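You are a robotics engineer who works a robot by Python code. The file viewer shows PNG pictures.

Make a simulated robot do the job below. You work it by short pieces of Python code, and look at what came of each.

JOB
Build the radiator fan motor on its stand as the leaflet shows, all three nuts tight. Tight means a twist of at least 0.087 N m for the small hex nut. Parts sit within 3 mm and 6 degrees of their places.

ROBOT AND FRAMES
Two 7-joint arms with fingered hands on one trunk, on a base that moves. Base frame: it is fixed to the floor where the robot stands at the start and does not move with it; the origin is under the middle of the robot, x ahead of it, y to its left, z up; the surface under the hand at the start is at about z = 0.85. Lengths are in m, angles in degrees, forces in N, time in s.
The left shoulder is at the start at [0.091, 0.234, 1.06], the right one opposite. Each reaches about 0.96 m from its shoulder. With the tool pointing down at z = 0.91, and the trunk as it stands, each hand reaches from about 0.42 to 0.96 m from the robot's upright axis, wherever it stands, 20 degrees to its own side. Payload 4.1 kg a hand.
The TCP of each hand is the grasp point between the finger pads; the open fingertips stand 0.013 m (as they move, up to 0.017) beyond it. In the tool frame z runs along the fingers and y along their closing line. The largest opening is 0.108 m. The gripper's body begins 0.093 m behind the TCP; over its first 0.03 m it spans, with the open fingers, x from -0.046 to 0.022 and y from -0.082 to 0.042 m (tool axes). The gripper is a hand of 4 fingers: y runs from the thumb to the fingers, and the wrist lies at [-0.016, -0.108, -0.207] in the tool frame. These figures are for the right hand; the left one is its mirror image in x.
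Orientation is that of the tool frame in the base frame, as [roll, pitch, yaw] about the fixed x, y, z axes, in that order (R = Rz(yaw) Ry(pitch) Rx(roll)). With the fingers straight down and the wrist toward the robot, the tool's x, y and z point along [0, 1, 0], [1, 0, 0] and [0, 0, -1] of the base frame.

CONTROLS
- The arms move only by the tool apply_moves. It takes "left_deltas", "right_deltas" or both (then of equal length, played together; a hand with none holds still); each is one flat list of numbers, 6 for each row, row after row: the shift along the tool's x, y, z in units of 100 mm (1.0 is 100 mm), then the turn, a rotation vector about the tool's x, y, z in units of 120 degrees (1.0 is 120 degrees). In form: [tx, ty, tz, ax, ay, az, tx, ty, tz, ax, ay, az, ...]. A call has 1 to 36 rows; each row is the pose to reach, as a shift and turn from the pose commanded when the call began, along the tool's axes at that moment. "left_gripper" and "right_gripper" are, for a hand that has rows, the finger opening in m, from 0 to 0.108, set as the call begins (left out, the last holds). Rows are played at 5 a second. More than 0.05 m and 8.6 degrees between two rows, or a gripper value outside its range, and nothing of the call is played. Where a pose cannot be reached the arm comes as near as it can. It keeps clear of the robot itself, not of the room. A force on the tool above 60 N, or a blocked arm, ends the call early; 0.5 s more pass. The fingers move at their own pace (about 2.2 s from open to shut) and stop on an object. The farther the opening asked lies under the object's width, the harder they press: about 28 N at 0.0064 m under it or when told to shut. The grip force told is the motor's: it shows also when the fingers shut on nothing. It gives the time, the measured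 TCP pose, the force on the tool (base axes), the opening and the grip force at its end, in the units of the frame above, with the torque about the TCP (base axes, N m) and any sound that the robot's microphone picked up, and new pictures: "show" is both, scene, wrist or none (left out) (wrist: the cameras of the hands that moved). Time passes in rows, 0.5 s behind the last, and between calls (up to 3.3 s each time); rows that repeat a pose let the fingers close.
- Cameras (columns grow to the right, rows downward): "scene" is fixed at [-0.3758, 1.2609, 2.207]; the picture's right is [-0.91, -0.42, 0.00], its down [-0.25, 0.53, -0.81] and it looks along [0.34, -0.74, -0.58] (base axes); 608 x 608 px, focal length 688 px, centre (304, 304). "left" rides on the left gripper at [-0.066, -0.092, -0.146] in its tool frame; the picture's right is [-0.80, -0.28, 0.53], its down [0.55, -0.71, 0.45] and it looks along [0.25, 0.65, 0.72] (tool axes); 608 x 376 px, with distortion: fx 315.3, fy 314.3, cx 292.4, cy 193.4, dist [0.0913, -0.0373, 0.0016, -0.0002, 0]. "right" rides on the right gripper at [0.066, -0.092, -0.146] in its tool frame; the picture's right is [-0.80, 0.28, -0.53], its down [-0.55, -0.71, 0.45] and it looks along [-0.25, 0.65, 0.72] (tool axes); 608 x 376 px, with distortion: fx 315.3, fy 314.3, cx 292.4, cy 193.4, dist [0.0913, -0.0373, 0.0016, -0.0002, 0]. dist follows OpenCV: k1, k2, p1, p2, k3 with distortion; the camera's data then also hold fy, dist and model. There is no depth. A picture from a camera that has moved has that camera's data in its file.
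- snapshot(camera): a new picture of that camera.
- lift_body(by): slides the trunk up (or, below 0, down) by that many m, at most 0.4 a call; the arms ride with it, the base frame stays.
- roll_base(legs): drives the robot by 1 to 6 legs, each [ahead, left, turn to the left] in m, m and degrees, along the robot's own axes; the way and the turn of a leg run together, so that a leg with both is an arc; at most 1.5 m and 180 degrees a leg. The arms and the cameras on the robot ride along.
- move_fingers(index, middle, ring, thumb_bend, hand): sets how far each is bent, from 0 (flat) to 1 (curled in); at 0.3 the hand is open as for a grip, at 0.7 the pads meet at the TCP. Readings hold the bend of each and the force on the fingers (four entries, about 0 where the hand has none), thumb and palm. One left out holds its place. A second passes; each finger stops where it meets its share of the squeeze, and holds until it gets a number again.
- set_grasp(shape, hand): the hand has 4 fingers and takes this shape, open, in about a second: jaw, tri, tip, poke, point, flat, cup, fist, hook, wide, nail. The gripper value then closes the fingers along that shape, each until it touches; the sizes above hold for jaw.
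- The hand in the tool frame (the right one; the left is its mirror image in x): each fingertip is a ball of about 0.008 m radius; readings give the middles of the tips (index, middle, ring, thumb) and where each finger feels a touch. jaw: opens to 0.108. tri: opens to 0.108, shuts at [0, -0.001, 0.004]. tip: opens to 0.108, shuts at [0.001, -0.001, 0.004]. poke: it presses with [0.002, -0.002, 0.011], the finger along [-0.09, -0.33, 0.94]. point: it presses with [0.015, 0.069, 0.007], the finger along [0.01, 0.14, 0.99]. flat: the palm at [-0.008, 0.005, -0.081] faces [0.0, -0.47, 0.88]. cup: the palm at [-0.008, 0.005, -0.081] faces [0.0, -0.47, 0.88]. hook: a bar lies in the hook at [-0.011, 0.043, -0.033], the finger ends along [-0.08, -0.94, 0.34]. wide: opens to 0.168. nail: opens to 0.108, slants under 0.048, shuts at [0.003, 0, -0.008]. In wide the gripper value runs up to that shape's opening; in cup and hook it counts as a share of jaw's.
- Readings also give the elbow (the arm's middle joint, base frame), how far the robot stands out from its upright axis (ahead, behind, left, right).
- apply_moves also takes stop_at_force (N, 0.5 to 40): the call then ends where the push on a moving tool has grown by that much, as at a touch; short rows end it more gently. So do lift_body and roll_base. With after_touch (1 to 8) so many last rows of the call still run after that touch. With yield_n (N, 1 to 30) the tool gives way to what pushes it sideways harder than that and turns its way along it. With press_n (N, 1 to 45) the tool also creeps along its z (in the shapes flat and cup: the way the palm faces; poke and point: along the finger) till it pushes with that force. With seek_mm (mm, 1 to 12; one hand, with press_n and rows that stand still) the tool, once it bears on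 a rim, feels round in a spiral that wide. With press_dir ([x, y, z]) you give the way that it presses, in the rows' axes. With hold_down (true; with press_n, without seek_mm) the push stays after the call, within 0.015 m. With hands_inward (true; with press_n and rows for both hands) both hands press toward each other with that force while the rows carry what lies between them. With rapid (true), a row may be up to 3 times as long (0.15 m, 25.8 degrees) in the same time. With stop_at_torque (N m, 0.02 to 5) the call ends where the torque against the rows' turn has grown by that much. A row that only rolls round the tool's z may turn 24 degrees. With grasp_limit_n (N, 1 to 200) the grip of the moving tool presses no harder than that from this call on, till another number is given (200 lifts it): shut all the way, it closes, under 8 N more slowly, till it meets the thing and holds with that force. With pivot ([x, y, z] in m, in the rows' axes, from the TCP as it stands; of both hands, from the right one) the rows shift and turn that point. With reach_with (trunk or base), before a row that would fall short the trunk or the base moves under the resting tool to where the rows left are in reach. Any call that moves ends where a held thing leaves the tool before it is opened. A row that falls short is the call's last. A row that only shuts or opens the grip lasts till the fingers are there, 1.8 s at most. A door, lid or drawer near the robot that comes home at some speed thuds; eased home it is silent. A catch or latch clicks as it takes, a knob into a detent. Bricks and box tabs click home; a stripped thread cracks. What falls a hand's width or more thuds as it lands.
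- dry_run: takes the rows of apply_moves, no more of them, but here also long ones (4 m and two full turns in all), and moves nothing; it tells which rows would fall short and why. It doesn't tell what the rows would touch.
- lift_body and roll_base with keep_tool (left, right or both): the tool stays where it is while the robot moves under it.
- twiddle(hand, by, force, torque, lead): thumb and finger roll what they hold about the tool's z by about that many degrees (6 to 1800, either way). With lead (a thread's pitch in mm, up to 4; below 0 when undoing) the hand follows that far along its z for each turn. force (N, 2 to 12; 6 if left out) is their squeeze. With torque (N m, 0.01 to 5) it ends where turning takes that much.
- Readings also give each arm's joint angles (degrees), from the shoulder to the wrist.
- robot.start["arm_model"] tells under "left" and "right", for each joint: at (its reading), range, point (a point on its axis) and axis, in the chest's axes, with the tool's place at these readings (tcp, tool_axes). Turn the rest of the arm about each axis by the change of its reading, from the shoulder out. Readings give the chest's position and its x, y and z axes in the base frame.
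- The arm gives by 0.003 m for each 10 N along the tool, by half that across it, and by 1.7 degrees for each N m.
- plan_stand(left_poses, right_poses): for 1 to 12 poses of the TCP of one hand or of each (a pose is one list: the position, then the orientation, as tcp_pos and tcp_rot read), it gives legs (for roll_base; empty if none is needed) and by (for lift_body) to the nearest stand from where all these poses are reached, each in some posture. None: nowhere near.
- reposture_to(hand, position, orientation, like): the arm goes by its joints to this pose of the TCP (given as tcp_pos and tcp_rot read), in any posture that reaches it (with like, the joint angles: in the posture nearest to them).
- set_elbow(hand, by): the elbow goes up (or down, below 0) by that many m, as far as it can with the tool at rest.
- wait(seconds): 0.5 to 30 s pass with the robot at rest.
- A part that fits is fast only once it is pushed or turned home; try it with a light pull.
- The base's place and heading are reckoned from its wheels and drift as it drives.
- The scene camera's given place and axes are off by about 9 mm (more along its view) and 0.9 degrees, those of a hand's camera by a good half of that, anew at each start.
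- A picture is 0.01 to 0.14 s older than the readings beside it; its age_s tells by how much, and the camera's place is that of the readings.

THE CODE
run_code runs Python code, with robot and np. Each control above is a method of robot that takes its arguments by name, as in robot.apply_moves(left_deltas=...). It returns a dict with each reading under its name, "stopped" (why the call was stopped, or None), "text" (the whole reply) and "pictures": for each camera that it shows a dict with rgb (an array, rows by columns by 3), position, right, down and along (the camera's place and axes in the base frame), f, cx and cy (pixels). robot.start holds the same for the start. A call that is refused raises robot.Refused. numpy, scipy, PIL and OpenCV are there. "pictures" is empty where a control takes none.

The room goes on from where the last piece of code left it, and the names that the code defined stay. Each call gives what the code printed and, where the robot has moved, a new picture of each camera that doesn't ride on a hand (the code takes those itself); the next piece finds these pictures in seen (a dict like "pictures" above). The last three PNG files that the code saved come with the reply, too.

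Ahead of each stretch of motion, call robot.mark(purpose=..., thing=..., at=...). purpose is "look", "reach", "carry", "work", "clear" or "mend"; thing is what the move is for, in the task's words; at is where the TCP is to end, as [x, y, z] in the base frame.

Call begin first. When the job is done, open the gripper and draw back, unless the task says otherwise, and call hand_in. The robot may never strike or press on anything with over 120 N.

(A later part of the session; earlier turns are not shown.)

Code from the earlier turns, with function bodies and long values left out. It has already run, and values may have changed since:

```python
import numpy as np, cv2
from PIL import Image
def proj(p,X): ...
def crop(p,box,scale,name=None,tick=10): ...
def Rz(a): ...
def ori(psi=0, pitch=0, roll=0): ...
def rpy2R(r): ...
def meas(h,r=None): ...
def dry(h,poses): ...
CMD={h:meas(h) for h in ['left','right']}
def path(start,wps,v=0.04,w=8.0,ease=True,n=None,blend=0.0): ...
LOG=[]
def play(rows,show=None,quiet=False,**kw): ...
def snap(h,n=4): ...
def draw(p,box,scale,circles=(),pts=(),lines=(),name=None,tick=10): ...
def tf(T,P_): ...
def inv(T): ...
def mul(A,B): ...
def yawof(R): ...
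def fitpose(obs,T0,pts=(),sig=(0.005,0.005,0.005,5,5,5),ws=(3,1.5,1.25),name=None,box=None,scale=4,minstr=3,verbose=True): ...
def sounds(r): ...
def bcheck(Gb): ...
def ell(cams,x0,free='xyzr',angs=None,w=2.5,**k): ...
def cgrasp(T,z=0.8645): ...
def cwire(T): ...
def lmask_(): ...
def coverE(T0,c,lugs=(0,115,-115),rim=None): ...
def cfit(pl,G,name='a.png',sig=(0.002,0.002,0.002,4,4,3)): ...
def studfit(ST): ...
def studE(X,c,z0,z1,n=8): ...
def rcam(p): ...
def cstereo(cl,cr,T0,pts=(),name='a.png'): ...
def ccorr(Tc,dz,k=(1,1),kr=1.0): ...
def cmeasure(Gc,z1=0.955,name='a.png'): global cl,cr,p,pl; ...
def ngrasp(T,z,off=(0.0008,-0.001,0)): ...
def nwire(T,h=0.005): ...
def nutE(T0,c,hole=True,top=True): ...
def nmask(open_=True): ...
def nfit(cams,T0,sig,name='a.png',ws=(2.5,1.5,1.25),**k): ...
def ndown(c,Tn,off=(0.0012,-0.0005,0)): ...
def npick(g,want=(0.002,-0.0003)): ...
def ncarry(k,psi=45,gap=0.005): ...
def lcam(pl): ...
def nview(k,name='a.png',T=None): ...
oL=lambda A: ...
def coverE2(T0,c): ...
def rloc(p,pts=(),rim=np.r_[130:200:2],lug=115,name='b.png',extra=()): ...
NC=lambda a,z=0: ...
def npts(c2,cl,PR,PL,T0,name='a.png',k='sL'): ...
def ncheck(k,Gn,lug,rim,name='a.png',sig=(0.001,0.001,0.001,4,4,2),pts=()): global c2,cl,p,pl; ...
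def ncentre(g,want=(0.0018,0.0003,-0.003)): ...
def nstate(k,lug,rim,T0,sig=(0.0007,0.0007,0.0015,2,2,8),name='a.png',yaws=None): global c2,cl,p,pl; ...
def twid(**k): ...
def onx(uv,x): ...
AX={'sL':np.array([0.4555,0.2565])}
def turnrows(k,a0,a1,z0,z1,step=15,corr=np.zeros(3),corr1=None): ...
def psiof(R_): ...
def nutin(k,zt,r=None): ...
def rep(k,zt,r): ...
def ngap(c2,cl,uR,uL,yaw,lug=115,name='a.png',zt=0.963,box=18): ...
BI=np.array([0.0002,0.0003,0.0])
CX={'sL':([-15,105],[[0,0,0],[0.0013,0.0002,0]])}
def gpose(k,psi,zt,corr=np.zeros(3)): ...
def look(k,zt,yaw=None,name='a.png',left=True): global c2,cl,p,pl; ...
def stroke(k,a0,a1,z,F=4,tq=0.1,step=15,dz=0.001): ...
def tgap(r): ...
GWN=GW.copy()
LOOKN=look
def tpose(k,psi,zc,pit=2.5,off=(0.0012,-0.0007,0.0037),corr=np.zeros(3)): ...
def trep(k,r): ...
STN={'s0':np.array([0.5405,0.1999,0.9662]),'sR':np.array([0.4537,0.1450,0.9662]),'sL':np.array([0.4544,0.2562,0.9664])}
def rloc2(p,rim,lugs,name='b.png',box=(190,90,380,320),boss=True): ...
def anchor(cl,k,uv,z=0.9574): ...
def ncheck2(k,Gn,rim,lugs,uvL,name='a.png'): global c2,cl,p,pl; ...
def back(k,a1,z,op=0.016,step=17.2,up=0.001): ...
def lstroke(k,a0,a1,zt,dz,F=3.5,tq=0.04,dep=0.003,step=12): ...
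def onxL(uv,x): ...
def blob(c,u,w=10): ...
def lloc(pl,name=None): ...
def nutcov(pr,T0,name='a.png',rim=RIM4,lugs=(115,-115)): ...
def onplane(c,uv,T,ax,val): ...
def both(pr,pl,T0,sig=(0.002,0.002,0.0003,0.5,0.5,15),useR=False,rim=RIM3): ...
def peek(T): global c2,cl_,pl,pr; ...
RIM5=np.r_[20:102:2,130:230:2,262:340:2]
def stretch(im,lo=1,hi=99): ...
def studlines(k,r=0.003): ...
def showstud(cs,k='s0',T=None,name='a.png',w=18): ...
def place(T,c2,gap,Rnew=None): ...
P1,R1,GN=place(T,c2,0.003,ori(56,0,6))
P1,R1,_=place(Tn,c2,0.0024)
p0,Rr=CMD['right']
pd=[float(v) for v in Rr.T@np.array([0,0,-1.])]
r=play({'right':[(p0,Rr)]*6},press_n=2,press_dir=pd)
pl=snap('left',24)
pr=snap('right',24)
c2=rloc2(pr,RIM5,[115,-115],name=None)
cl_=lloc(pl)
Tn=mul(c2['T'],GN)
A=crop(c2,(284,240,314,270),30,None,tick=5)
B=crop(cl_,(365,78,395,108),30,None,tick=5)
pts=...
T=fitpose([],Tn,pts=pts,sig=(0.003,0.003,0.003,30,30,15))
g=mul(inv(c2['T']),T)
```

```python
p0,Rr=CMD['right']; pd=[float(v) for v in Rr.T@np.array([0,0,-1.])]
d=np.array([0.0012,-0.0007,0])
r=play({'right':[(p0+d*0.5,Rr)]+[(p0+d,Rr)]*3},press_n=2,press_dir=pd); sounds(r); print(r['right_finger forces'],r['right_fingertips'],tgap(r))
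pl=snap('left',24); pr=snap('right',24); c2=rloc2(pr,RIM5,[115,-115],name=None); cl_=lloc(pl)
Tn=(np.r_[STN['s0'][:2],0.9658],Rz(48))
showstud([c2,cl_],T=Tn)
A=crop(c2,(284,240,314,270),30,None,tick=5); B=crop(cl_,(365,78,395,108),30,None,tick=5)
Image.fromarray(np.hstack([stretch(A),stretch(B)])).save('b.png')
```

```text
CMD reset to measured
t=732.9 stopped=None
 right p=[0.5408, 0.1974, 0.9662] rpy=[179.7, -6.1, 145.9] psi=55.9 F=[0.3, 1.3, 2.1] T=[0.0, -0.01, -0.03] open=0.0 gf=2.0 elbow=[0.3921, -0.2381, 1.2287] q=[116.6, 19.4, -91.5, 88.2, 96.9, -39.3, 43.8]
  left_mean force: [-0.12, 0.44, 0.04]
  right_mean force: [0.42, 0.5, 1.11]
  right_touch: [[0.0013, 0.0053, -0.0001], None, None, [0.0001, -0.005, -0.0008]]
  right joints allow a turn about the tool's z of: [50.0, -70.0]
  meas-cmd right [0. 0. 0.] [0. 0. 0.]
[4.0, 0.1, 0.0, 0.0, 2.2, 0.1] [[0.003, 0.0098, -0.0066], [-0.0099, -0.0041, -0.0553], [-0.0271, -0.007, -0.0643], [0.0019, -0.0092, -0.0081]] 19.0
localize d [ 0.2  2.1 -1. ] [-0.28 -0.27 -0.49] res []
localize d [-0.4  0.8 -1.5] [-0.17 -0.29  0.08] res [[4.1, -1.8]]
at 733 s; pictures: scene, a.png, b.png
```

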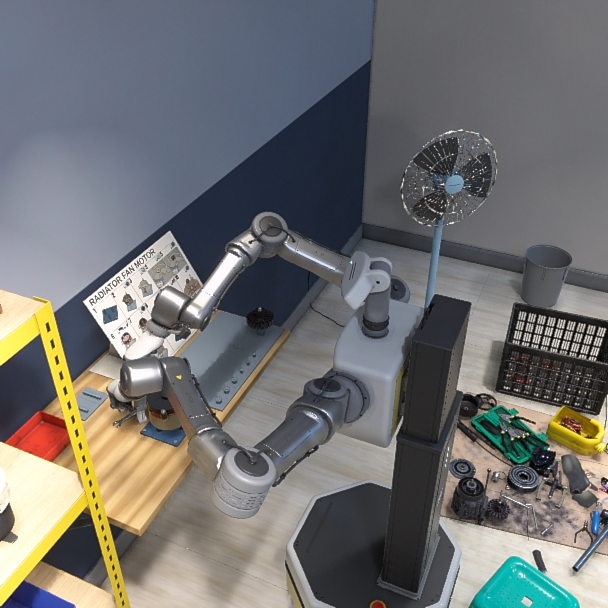

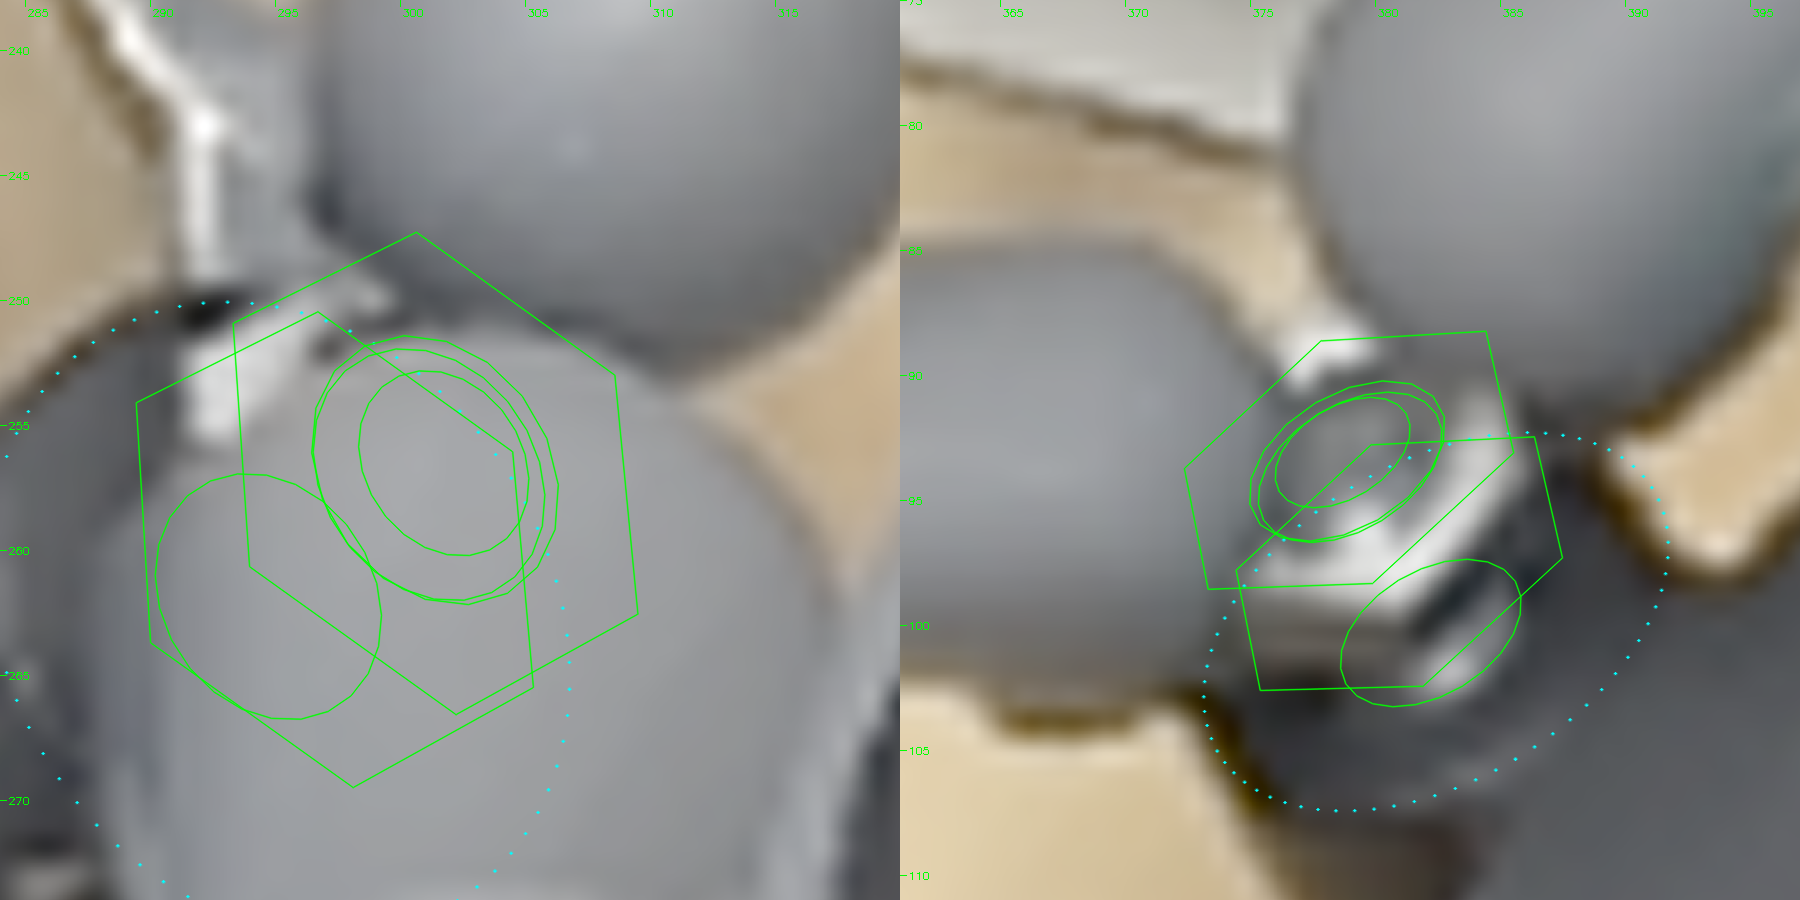

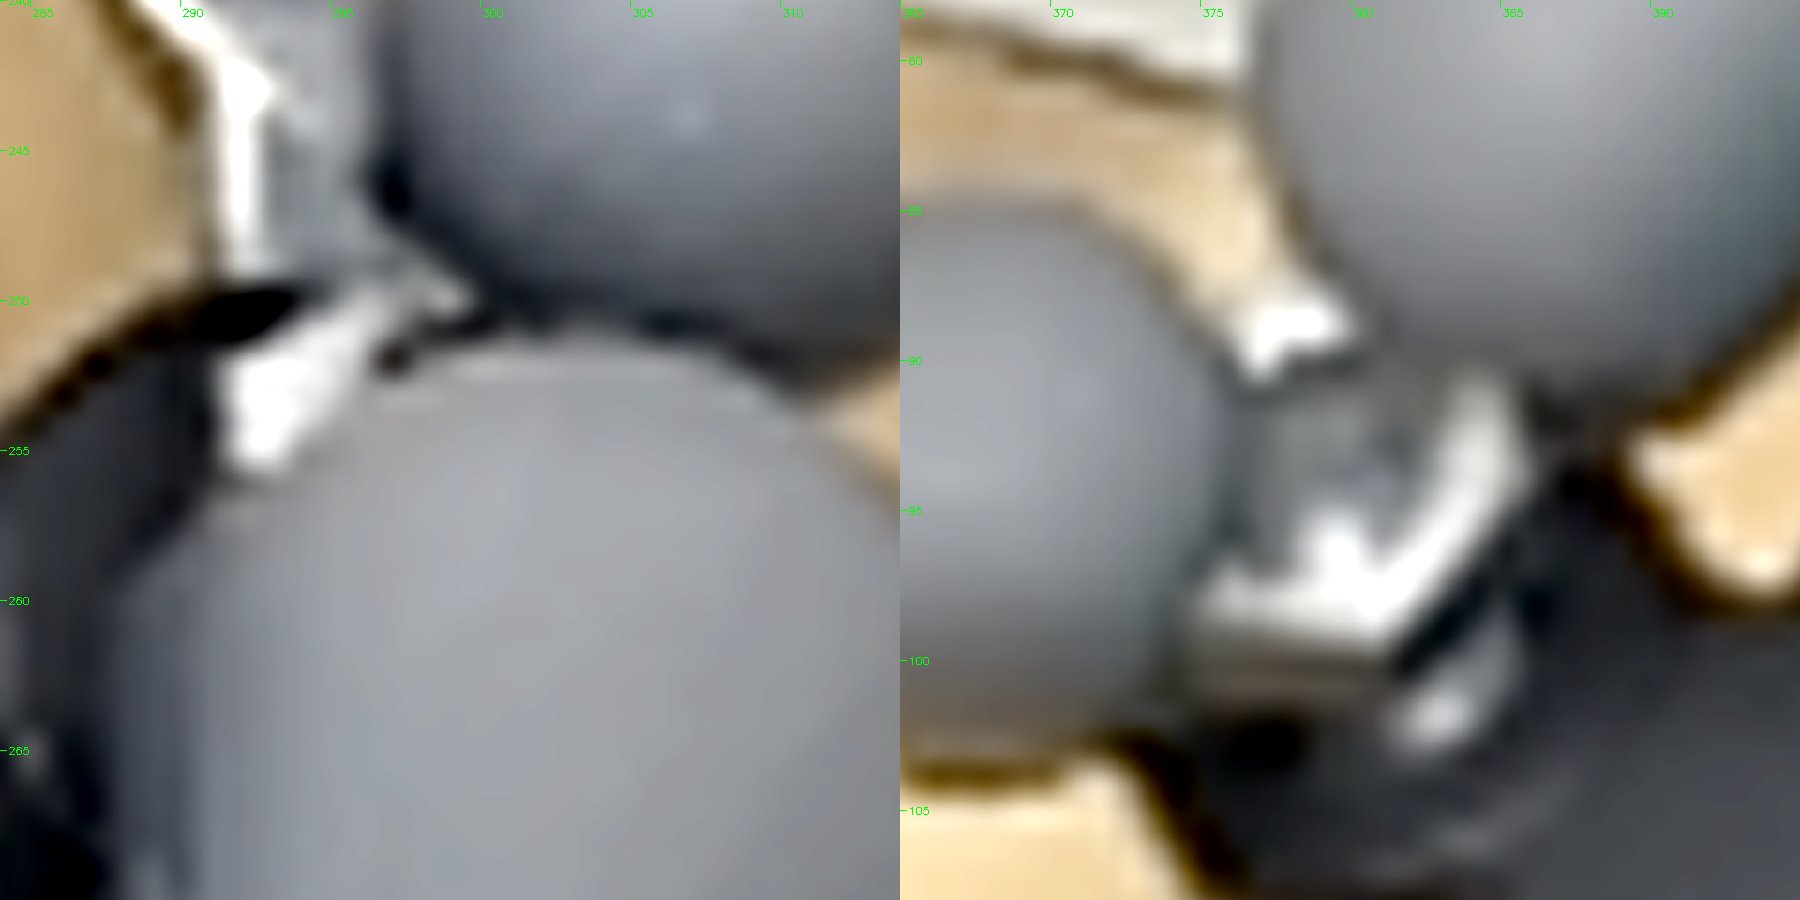

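```python
p0,Rr=CMD['right']
robot.mark(purpose='work',thing='third hex nut (start it on its stud)',at=[0.5404,0.2005,0.963])
r=play({'right':[(p0,Rr),(p0,Rr),(p0+[0,0.0008,0.0],ori(56,0,2)),(p0+[0,0.001,-0.0005],ori(56))]},right_gripper=0.017); sounds(r)
pl=snap('left',24); pr=snap('right',24); c2=rloc2(pr,RIM5,[115,-115],name=None); cl_=lloc(pl)
T=nfit([c2,cl_],(np.r_[STN['s0'][:2],0.9658],Rz(47)),(0.0007,0.0007,0.001,12,12,15),ws=(3,2,1.5),name=None,hole=False)
showstud([c2,cl_],T=T)
A=crop(c2,(284,240,314,270),30,None,tick=5); B=crop(cl_,(365,78,395,108),30,None,tick=5)
Image.fromarray(np.hstack([stretch(A),stretch(B)])).save('b.png')
```

```text
t=735.2 stopped=None
 right p=[0.5401, 0.199, 0.9642] rpy=[-179.9, -0.3, 145.9] psi=55.9 F=[0.2, -0.3, 0.4] T=[0.02, -0.03, -0.01] open=0.0153 gf=0.0 elbow=[0.3871, -0.2224, 1.2437] q=[119.3, 18.1, -94.1, 89.1, 92.7, -40.3, 46.9]
  right joints allow a turn about the tool's z of: [40.0, -70.0]
  meas-cmd right [-0.7  0.6 -1.5] [ 0.09  0.3  -0.1 ]
localize d [ 1.3  1.3 -1.3] [-0.29 -0.37 -0.52] res []
localize d [-0.4  0.9 -1.4] [-0.17 -0.25  0.07] res [[4.0, -2.2]]
pose [0.5406 0.2004 0.9663] yaw 51.26 zaxis [-2.88  0.6 ] n 54 med px 0.19 sd [0.15 0.1  0.17] [2.34 1.26 2.59]
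at 735 s; pictures: scene, a.png, b.png
```

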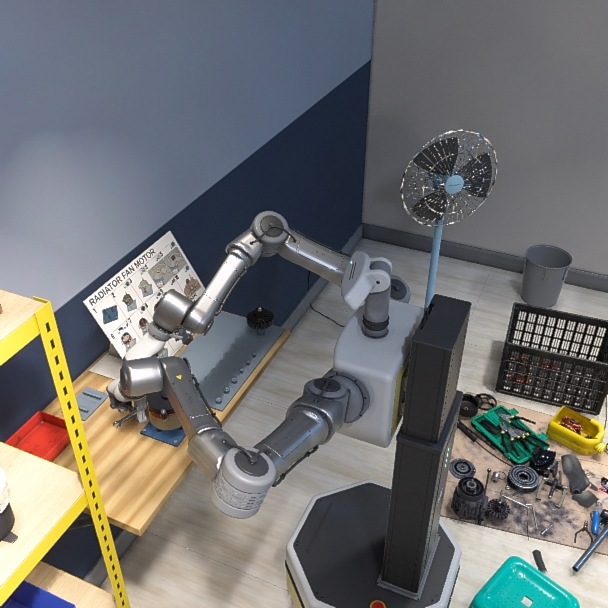

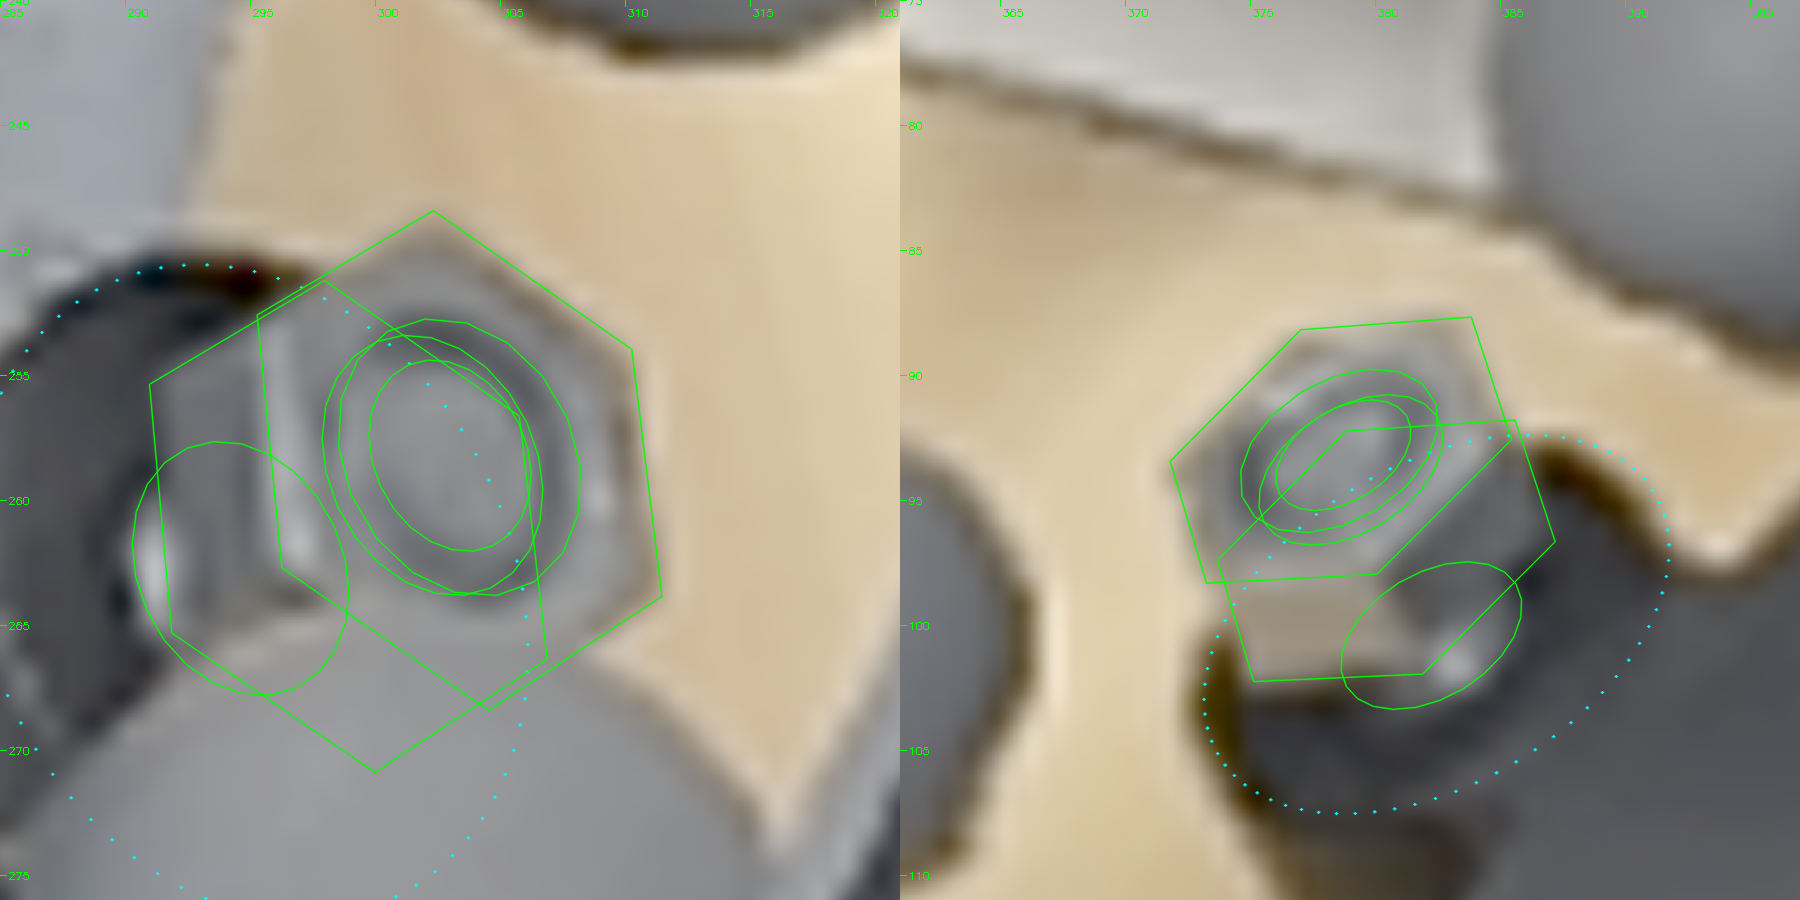

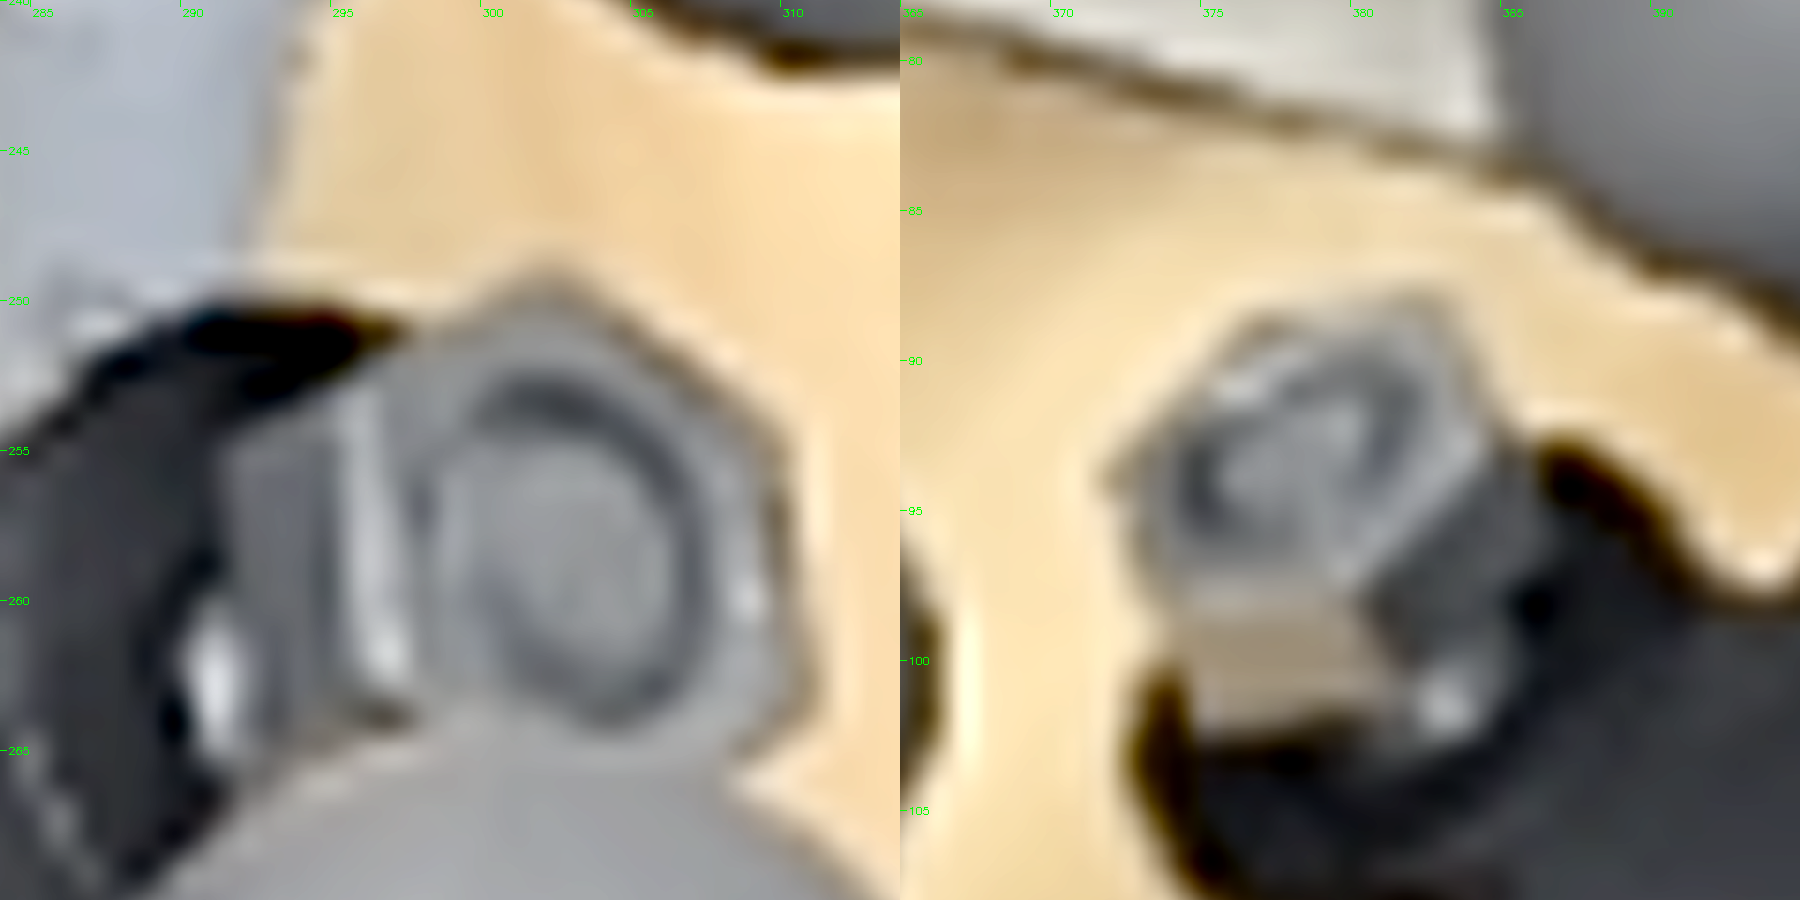

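```python
GW=GWN; print(GW,BI,c2['T'][0]-meas('right')[0])
AX['s0']=np.array([0.5405,0.2004])-np.array([0.0011,0.0009]); CX['s0']=([-20,130],[[0,0,0],[0,0,0]])
for a0,a1 in ((111,-9),(125,5)):
    ps=[gpose('s0',a,0.963) for a in np.r_[70,90,a0,np.arange(a0-15,a1-1,-15)]]; print(a0,a1,dry('right',ps)[:300])
import dis
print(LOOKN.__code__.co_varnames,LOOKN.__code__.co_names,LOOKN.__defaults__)
for i in range(238,257):
    r_=LOG[i]; print(i,r_['time_s'],r_['right_tcp_pos'],'%.0f'%psiof(rpy2R(r_['right_tcp_rot'])),r_['stopped'])
```

```text
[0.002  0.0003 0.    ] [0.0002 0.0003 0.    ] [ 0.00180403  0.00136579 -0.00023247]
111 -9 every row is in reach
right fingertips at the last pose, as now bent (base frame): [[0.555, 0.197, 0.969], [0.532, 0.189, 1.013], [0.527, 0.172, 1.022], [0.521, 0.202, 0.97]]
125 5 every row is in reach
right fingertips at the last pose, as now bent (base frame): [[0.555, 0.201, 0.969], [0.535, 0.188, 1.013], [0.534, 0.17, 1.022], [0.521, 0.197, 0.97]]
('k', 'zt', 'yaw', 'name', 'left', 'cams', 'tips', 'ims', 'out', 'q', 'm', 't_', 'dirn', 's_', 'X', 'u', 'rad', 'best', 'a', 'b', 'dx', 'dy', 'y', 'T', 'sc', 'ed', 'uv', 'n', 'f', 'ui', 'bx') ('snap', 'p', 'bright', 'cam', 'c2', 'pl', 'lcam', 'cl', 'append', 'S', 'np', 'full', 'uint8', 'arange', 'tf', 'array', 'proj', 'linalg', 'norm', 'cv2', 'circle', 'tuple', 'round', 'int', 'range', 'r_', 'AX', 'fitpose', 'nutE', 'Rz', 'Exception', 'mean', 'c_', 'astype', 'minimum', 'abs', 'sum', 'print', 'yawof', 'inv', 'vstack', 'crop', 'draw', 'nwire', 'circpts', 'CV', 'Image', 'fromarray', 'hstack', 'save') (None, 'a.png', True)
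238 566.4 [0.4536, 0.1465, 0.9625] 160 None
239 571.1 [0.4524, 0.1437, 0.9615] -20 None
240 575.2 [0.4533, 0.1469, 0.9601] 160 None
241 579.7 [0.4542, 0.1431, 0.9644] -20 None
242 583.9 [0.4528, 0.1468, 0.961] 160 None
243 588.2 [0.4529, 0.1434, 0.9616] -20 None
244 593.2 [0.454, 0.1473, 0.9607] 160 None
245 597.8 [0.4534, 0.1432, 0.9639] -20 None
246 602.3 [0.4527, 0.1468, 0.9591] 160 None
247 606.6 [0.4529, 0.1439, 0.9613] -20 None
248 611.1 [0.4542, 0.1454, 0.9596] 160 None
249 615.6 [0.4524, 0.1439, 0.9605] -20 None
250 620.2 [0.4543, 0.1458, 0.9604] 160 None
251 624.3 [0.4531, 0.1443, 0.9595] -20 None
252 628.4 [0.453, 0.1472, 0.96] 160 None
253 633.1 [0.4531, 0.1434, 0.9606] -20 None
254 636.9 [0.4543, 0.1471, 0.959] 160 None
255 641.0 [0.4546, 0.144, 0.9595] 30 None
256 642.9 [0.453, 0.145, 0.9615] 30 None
at 735 s; pictures: scene
```

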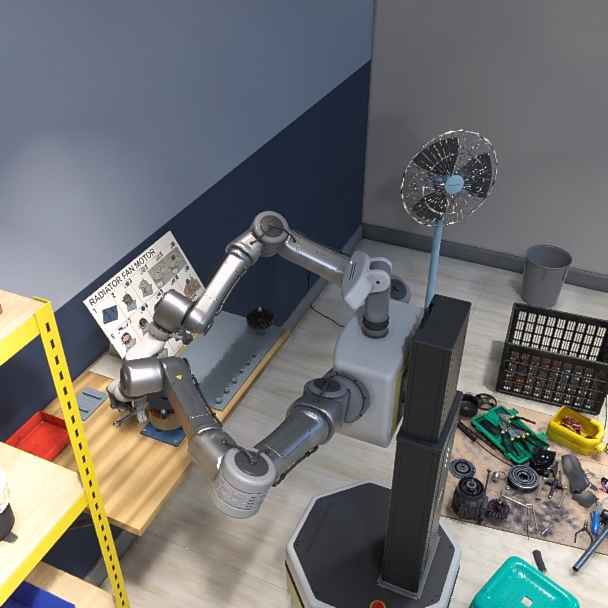

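```python
LPARK=(np.array([0.485,0.362,1.012]),ori(-23)); zt=0.9663
robot.mark(purpose='work',thing='third hex nut (run it down)',at=[0.5404,0.2005,0.960])
rows=turnrows('s0',56,111,zt-0.0025,zt-0.003,step=8.4); lp=path(CMD['left'],[LPARK],n=len(rows))
r=play({'right':rows,'left':lp},quiet=True); rep('s0',zt,r)
RIM6=np.r_[20:102:2,130:230:2,262:340:2]
def look3(zt,yaw0=None,k='s0',name='a.png',xy=None):
    global pr,pl,c2,cl_
    import io,contextlib
    with contextlib.redirect_stdout(io.StringIO()):
        pl=snap('left',12); pr=snap('right',12); c2=rloc2(pr,RIM6,[115,-115],name=None); cl_=lloc(pl)
        best=None; xy=STN[k][:2] if xy is None else xy
        for y in range(0,60,10):
            T0=(np.r_[xy,zt],Rz(y))
            T=nfit([c2,cl_],T0,(0.0004,0.0004,0.0006,1,1,10),ws=(2.5,1.5),name=None,hole=False)
            sc=0
            for q in (c2,cl_):
                gim=cv2.GaussianBlur(q['rgb'].astype(np.float32),(0,0),0.5)
                for ed in nutE(T,q,hole=False):
                    uv=proj(q,tf(T,ed['P'])); o=proj(q,tf(T,ed['P']+ed['O']*0.001))-uv; o/=np.linalg.norm(o,axis=1,keepdims=True)
                    f=lambda w:cv2.remap(gim,w[:,0].astype(np.float32)[None],w[:,1].astype(np.float32)[None],cv2.INTER_LINEAR)[0]
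                    sc+=np.minimum(np.abs(f(uv+o*0.8)-f(uv-o*0.8)).mean(1),30).sum()
            if best is None or sc>best[0]: best=(sc,T)
    T=best[1]; g=mul(inv(c2['T']),T)
    print('  nut',T[0].round(4),'yaw %.1f'%(yawof(T[1])%60),'in tool',(g[0]*1000).round(1),'psi %.1f'%psiof(c2['T'][1]))
    if name:
        ims=[]
        for q in (c2,cl_):
            u=proj(q,T[0])[0].round().astype(int); bx=(u[0]-18,u[1]-16,u[0]+18,u[1]+20); ims+=[crop(q,bx,12,None,tick=0),draw(q,bx,12,lines=nwire(T)[:2],tick=0)]
        Image.fromarray(np.hstack(ims)).save(name)
    return T,g
T,g=look3(zt)
```

```text
t 737.2 stop None psi 111.1 nut in tool [ 3.1 -1.1 -4.6] F [-0.3, -0.1, -0.1] T [0.04, -0.02, -0.02] open 0.0153 gf 0.1 ff [0.0, 0.0] touch [None, None] tips [[0.0024, 0.0173, -0.0068], [0.0006, -0.017, -0.0074]]
  nut [0.5406 0.2008 0.966 ] yaw 54.8 in tool [ 1.4 -0.2 -4.6] psi 110.7
at 737 s; pictures: scene, a.png
```

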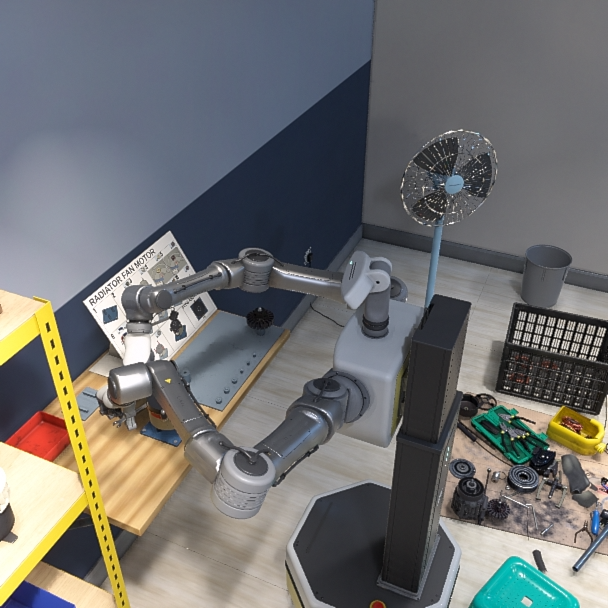

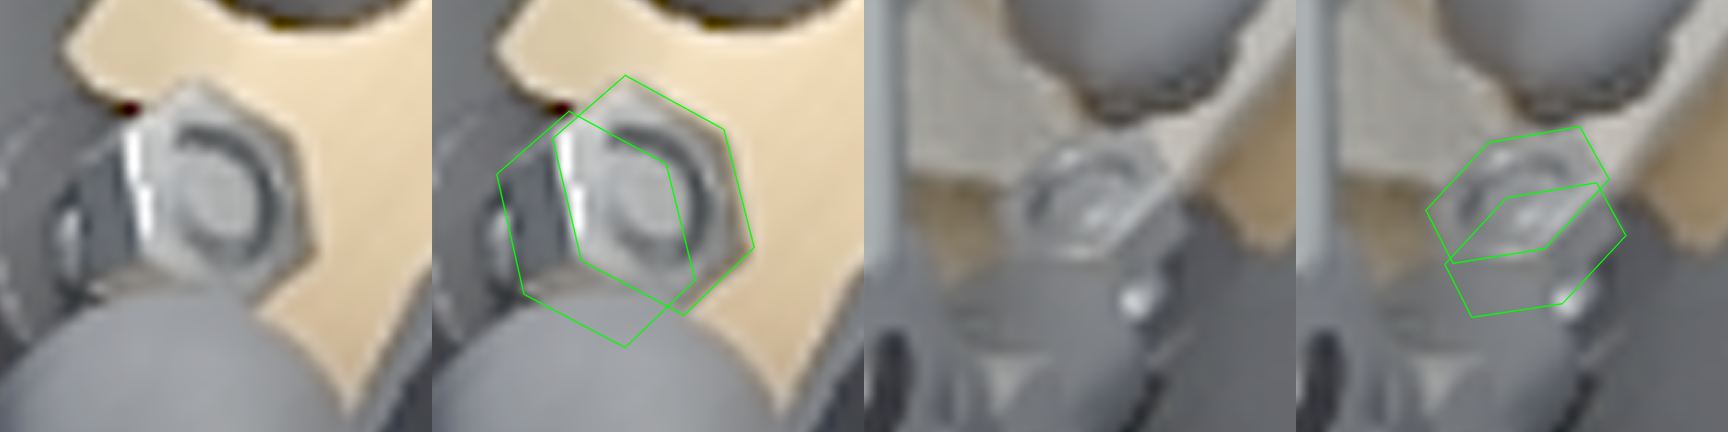

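```python
zt=0.9661
r=lstroke('s0',113,-7,zt,0.0003,F=3,tq=0.04,dep=0.0022,step=15); zt-=0.0003
r=back('s0',113,zt-0.0022,op=0.017,step=20)
T,g=look3(zt)
```

```text
t 740.5 stop None psi -7.0 nut in tool [-0.2  0.8 -2.7] F [1.3, 3.0, 5.6] T [0.03, 0.0, 0.05] open 0.0046 gf 2.7 ff [6.5, 4.1] touch [[0.0005, 0.0068, -0.0032], [0.0017, -0.0035, -0.0026]] tips [[0.0025, 0.0111, -0.0079], [0.0024, -0.0095, -0.0084]]
   gap 20.6
t 744.4 stop None psi 113.0 nut in tool [ 1.1  0.4 -5.1] F [0.3, 0.2, -0.4] T [0.01, 0.02, 0.01] open 0.0167 gf 0.1 ff [0.0, 0.0] touch [None, None] tips [[0.0023, 0.016, -0.0066], [0.0007, -0.0171, -0.0094]]
  nut [0.5404 0.1997 0.9669] yaw 3.0 in tool [ 1.4 -0.8 -5.4] psi 112.8
at 744 s; pictures: scene, a.png
```

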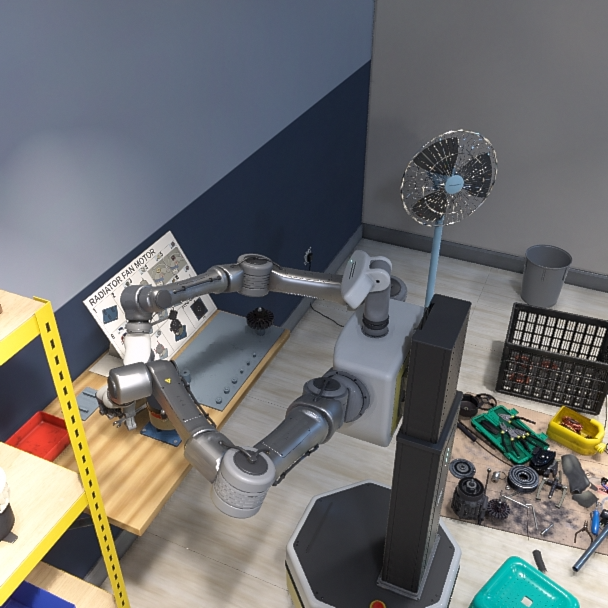

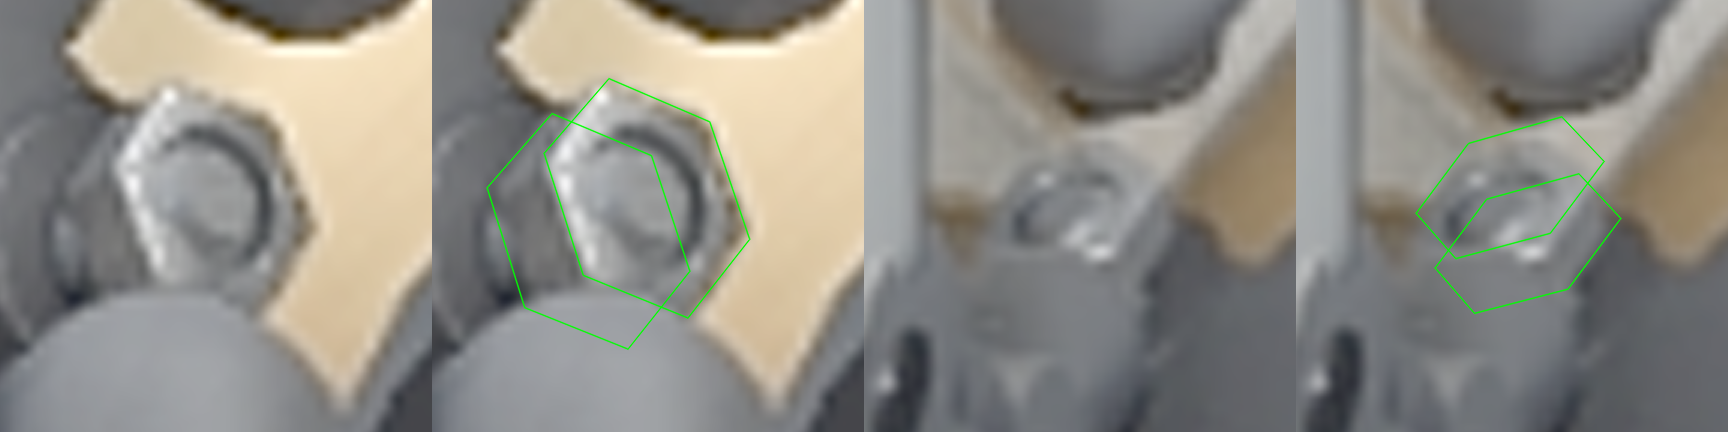

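```python
import io,contextlib
def look3(zt,k='s0',name='a.png',xy=None,new=True):
    global pr,c2
    with contextlib.redirect_stdout(io.StringIO()):
        if new: pr=snap('right',12)
        c2=rloc2(pr,RIM6,[115,-115],name=None)
        best=None; xy=STN[k][:2] if xy is None else xy; q=c2
        gim=cv2.GaussianBlur(q['rgb'].astype(np.float32),(0,0),0.5)
        f=lambda w:cv2.remap(gim,w[:,0].astype(np.float32)[None],w[:,1].astype(np.float32)[None],cv2.INTER_LINEAR)[0]
        for y in range(0,60,10):
            T=nfit([c2],(np.r_[xy,zt],Rz(y)),(0.0003,0.0003,0.0006,1,1,10),ws=(2.5,1.5),name=None,hole=False)
            sc=[]
            for ed in nutE(T,q,hole=False):
                uv=proj(q,tf(T,ed['P'])); o=proj(q,tf(T,ed['P']+ed['O']*0.001))-uv; o/=np.linalg.norm(o,axis=1,keepdims=True)
                sc+=list(np.minimum(np.abs(f(uv+o*0.8)-f(uv-o*0.8)).mean(1),30))
            if best is None or np.mean(sc)>best[0]: best=(np.mean(sc),T)
    T=best[1]; g=mul(inv(c2['T']),T)
    print('  nut',T[0].round(4),'yaw %.1f'%(yawof(T[1])%60),'in tool',(g[0]*1000).round(1),'psi %.1f'%psiof(c2['T'][1]))
    u=proj(q,T[0])[0].round().astype(int); bx=(u[0]-18,u[1]-16,u[0]+18,u[1]+20); im=np.vstack([crop(q,bx,12,None,tick=0),draw(q,bx,12,lines=nwire(T)[:2],tick=0)])
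    return T,g,im
T,g,im=look3(zt,new=False); ims=[im]
for i in range(2):
    r=lstroke('s0',118,-2,zt,0.0003,F=3,tq=0.04,dep=0.0016,step=15); zt-=0.00032
    if r['stopped']: break
    r=back('s0',118,zt-0.0016,op=0.017,step=20)
    T,g,im=look3(zt); ims.append(im)
Image.fromarray(np.hstack(ims)).save('a.png')
```

```text
nut [0.5406 0.2004 0.966 ] yaw 2.3 in tool [ 1.  -0.2 -4.6] psi 112.8
t 747.5 stop None psi -1.8 nut in tool [ 1.7 -0.3 -2.2] F [2.3, 2.6, 2.5] T [-0.03, -0.01, 0.0] open 0.0043 gf 2.6 ff [5.6, 1.0] touch [[0.0009, 0.0071, -0.0028], [0.0022, -0.0045, -0.0022]] tips [[0.003, 0.0105, -0.0064], [0.0027, -0.0099, -0.0089]]
   gap 20.4
t 751.4 stop None psi 118.0 nut in tool [ 2.7  0.1 -5.1] F [-0.2, 0.0, -0.6] T [-0.03, 0.04, 0.01] open 0.0166 gf 0.1 ff [0.1, 0.1] touch [None, None] tips [[0.0014, 0.0168, -0.0071], [0.0015, -0.0171, -0.0089]]
  nut [0.5405 0.2005 0.9657] yaw 10.4 in tool [ 1.8 -1.7 -3.8] psi 118.1
t 755.0 stop None psi -2.0 nut in tool [ 1.4 -0.  -0.2] F [3.9, 2.4, 4.2] T [-0.02, -0.02, 0.01] open 0.0034 gf 3.4 ff [8.1, 2.1] touch [[0.0014, 0.0057, 0.0001], [0.0011, -0.0052, -0.0008]] tips [[0.0032, 0.01, -0.0073], [0.0017, -0.0096, -0.0085]]
   gap 19.6
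t 759.2 stop None psi 118.0 nut in tool [ 3.3  0.2 -3.5] F [-0.1, -0.5, 0.2] T [0.03, -0.02, -0.03] open 0.0163 gf 0.1 ff [0.1, 0.0] touch [None, None] tips [[0.0027, 0.0171, -0.0066], [0.0007, -0.017, -0.009]]
  nut [0.5406 0.2006 0.9653] yaw 20.5 in tool [ 1.7 -1.1 -3.2] psi 118.2
at 759 s; pictures: scene, a.png
```

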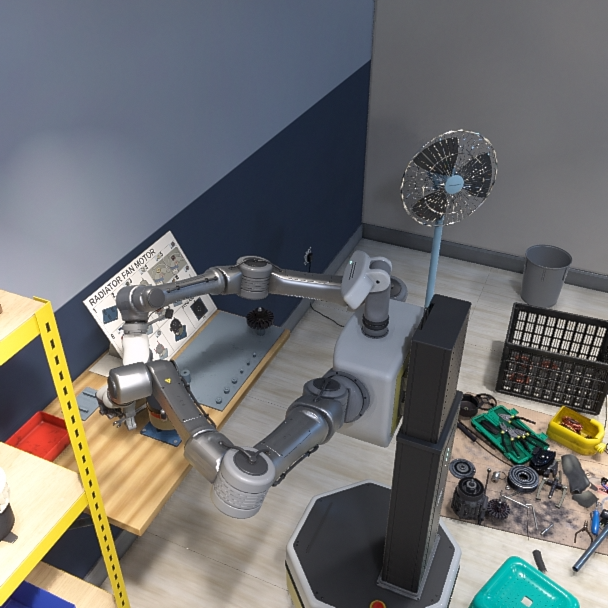

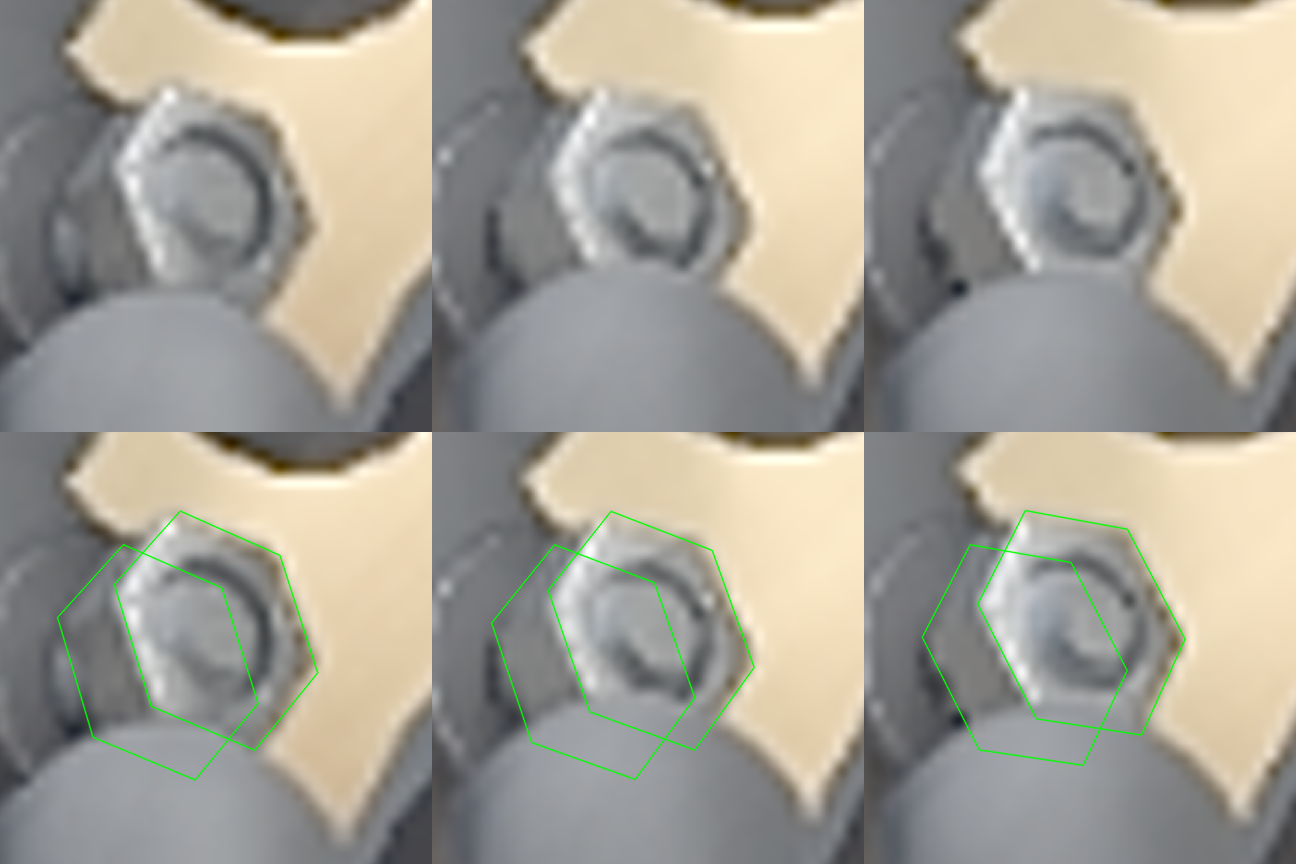

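```python
CX['s0']=([-12,126],[[0.0005,0.0008,0.0008],[0,-0.001,-0.0002]]); zt=0.9653; ims=[]
print(dry('right',[gpose('s0',a,0.960) for a in np.r_[122,126,np.arange(111,-13,-15),-12]])[:40])
for i in range(5):
    r=lstroke('s0',126,-12,zt,0.0003,F=3,tq=0.04,dep=0.0018,step=15); zt-=0.00033
    if r['stopped']: break
    gp=tgap(r)
    r=back('s0',126,zt-0.0018,op=0.017,step=20)
    T,g,im=look3(zt); ims.append(im)
    if gp<17: break
Image.fromarray(np.hstack(ims)).resize((360*len(ims),720)).save('a.png')
```

```text
every row is in reach
right fingertips a
t 762.5 stop None psi -11.8 nut in tool [-0.7 -1.2 -0.8] F [2.9, 2.2, 6.0] T [0.02, -0.02, 0.0] open 0.0023 gf 3.1 ff [9.1, 3.9] touch [[0.0012, 0.0062, -0.0003], [0.0005, -0.0048, 0.0001]] tips [[0.0033, 0.01, -0.0075], [0.0022, -0.0107, -0.0082]]
   gap 20.7
t 766.9 stop None psi 126.1 nut in tool [ 4.2  0.6 -4.2] F [-0.1, -0.2, -0.5] T [0.01, 0.03, 0.01] open 0.0182 gf 0.0 ff [0.0, 0.0] touch [None, None] tips [[0.0021, 0.0174, -0.0068], [0.001, -0.0174, -0.0095]]
  nut [0.5406 0.2005 0.9649] yaw 14.3 in tool [ 2.8 -0.  -3.9] psi 126.2
t 770.9 stop None psi -12.1 nut in tool [ 1.  -2.1 -1.5] F [2.0, 3.4, 4.8] T [0.0, 0.0, 0.0] open 0.0057 gf 3.4 ff [6.5, 3.2] touch [[0.0008, 0.0048, -0.001], [0.0023, -0.0065, -0.0026]] tips [[0.0031, 0.0103, -0.0077], [0.0014, -0.0117, -0.0095]]
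   gap 22.0
t 775.6 stop None psi 125.8 nut in tool [ 2.1  0.  -3.7] F [0.3, -0.5, 1.0] T [-0.02, 0.0, 0.0] open 0.0176 gf 0.1 ff [0.1, 0.0] touch [None, None] tips [[0.0018, 0.0159, -0.0082], [0.001, -0.0174, -0.0095]]
  nut [0.5406 0.2005 0.9645] yaw 1.7 in tool [ 1.8 -1.2 -3.3] psi 125.9
t 779.7 stop None psi -11.6 nut in tool [ 0.8  0.3 -1.7] F [4.0, 1.1, 3.2] T [0.0, -0.01, 0.0] open 0.003 gf 2.9 ff [5.9, 2.7] touch [[0.0006, 0.0062, 0.0002], [0.0022, -0.0042, -0.0023]] tips [[0.0026, 0.0101, -0.0077], [0.0026, -0.0089, -0.0096]]
   gap 19.0
t 784.0 stop None psi 126.0 nut in tool [ 2.6  0.4 -2.9] F [0.2, -1.1, -0.2] T [-0.01, 0.01, 0.0] open 0.0167 gf 0.1 ff [0.1, 0.0] touch [None, None] tips [[0.0019, 0.0162, -0.007], [0.0012, -0.0175, -0.0089]]
  nut [0.5406 0.2005 0.9643] yaw 1.7 in tool [ 1.4 -0.1 -2.8] psi 125.7
t 788.1 stop None psi -11.9 nut in tool [ 2.5  1.5 -2.8] F [3.8, 0.6, 2.0] T [0.0, -0.03, 0.0] open 0.002 gf 3.1 ff [5.0, 1.7] touch [[0.0011, 0.006, -0.0001], [0.0009, -0.0045, -0.0016]] tips [[0.0037, 0.0102, -0.0061], [0.0018, -0.009, -0.0092]]
   gap 19.2
t 791.4 stop None psi 126.0 nut in tool [ 1.9  0.4 -4.2] F [0.0, -0.5, -0.9] T [0.05, 0.01, 0.01] open 0.017 gf 0.0 ff [0.0, 0.0] touch [None, None] tips [[0.0022, 0.0162, -0.0073], [0.0003, -0.017, -0.0095]]
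  nut [0.5405 0.2004 0.9639] yaw 58.1 in tool [ 1.  -0.1 -2.7] psi 125.8
t 795.5 stop None psi -11.8 nut in tool [ 1.   0.9 -3. ] F [3.5, 3.8, 1.0] T [0.01, -0.02, 0.01] open 0.0009 gf 3.2 ff [7.6, 1.2] touch [[0.0001, 0.0066, -0.0008], [0.0001, -0.0036, -0.0019]] tips [[0.0028, 0.0086, -0.0069], [0.0022, -0.0081, -0.0101]]
   gap 16.7
t 799.7 stop None psi 126.1 nut in tool [ 3.  -0.  -3.8] F [0.1, -0.1, -0.4] T [0.02, 0.02, -0.01] open 0.0175 gf 0.0 ff [0.0, 0.1] touch [None, None] tips [[0.0015, 0.0155, -0.0084], [0.0016, -0.0166, -0.009]]
  nut [0.5404 0.2004 0.9636] yaw 52.7 in tool [ 2.2 -0.9 -3.3] psi 126.4
at 800 s; pictures: scene, a.png
```

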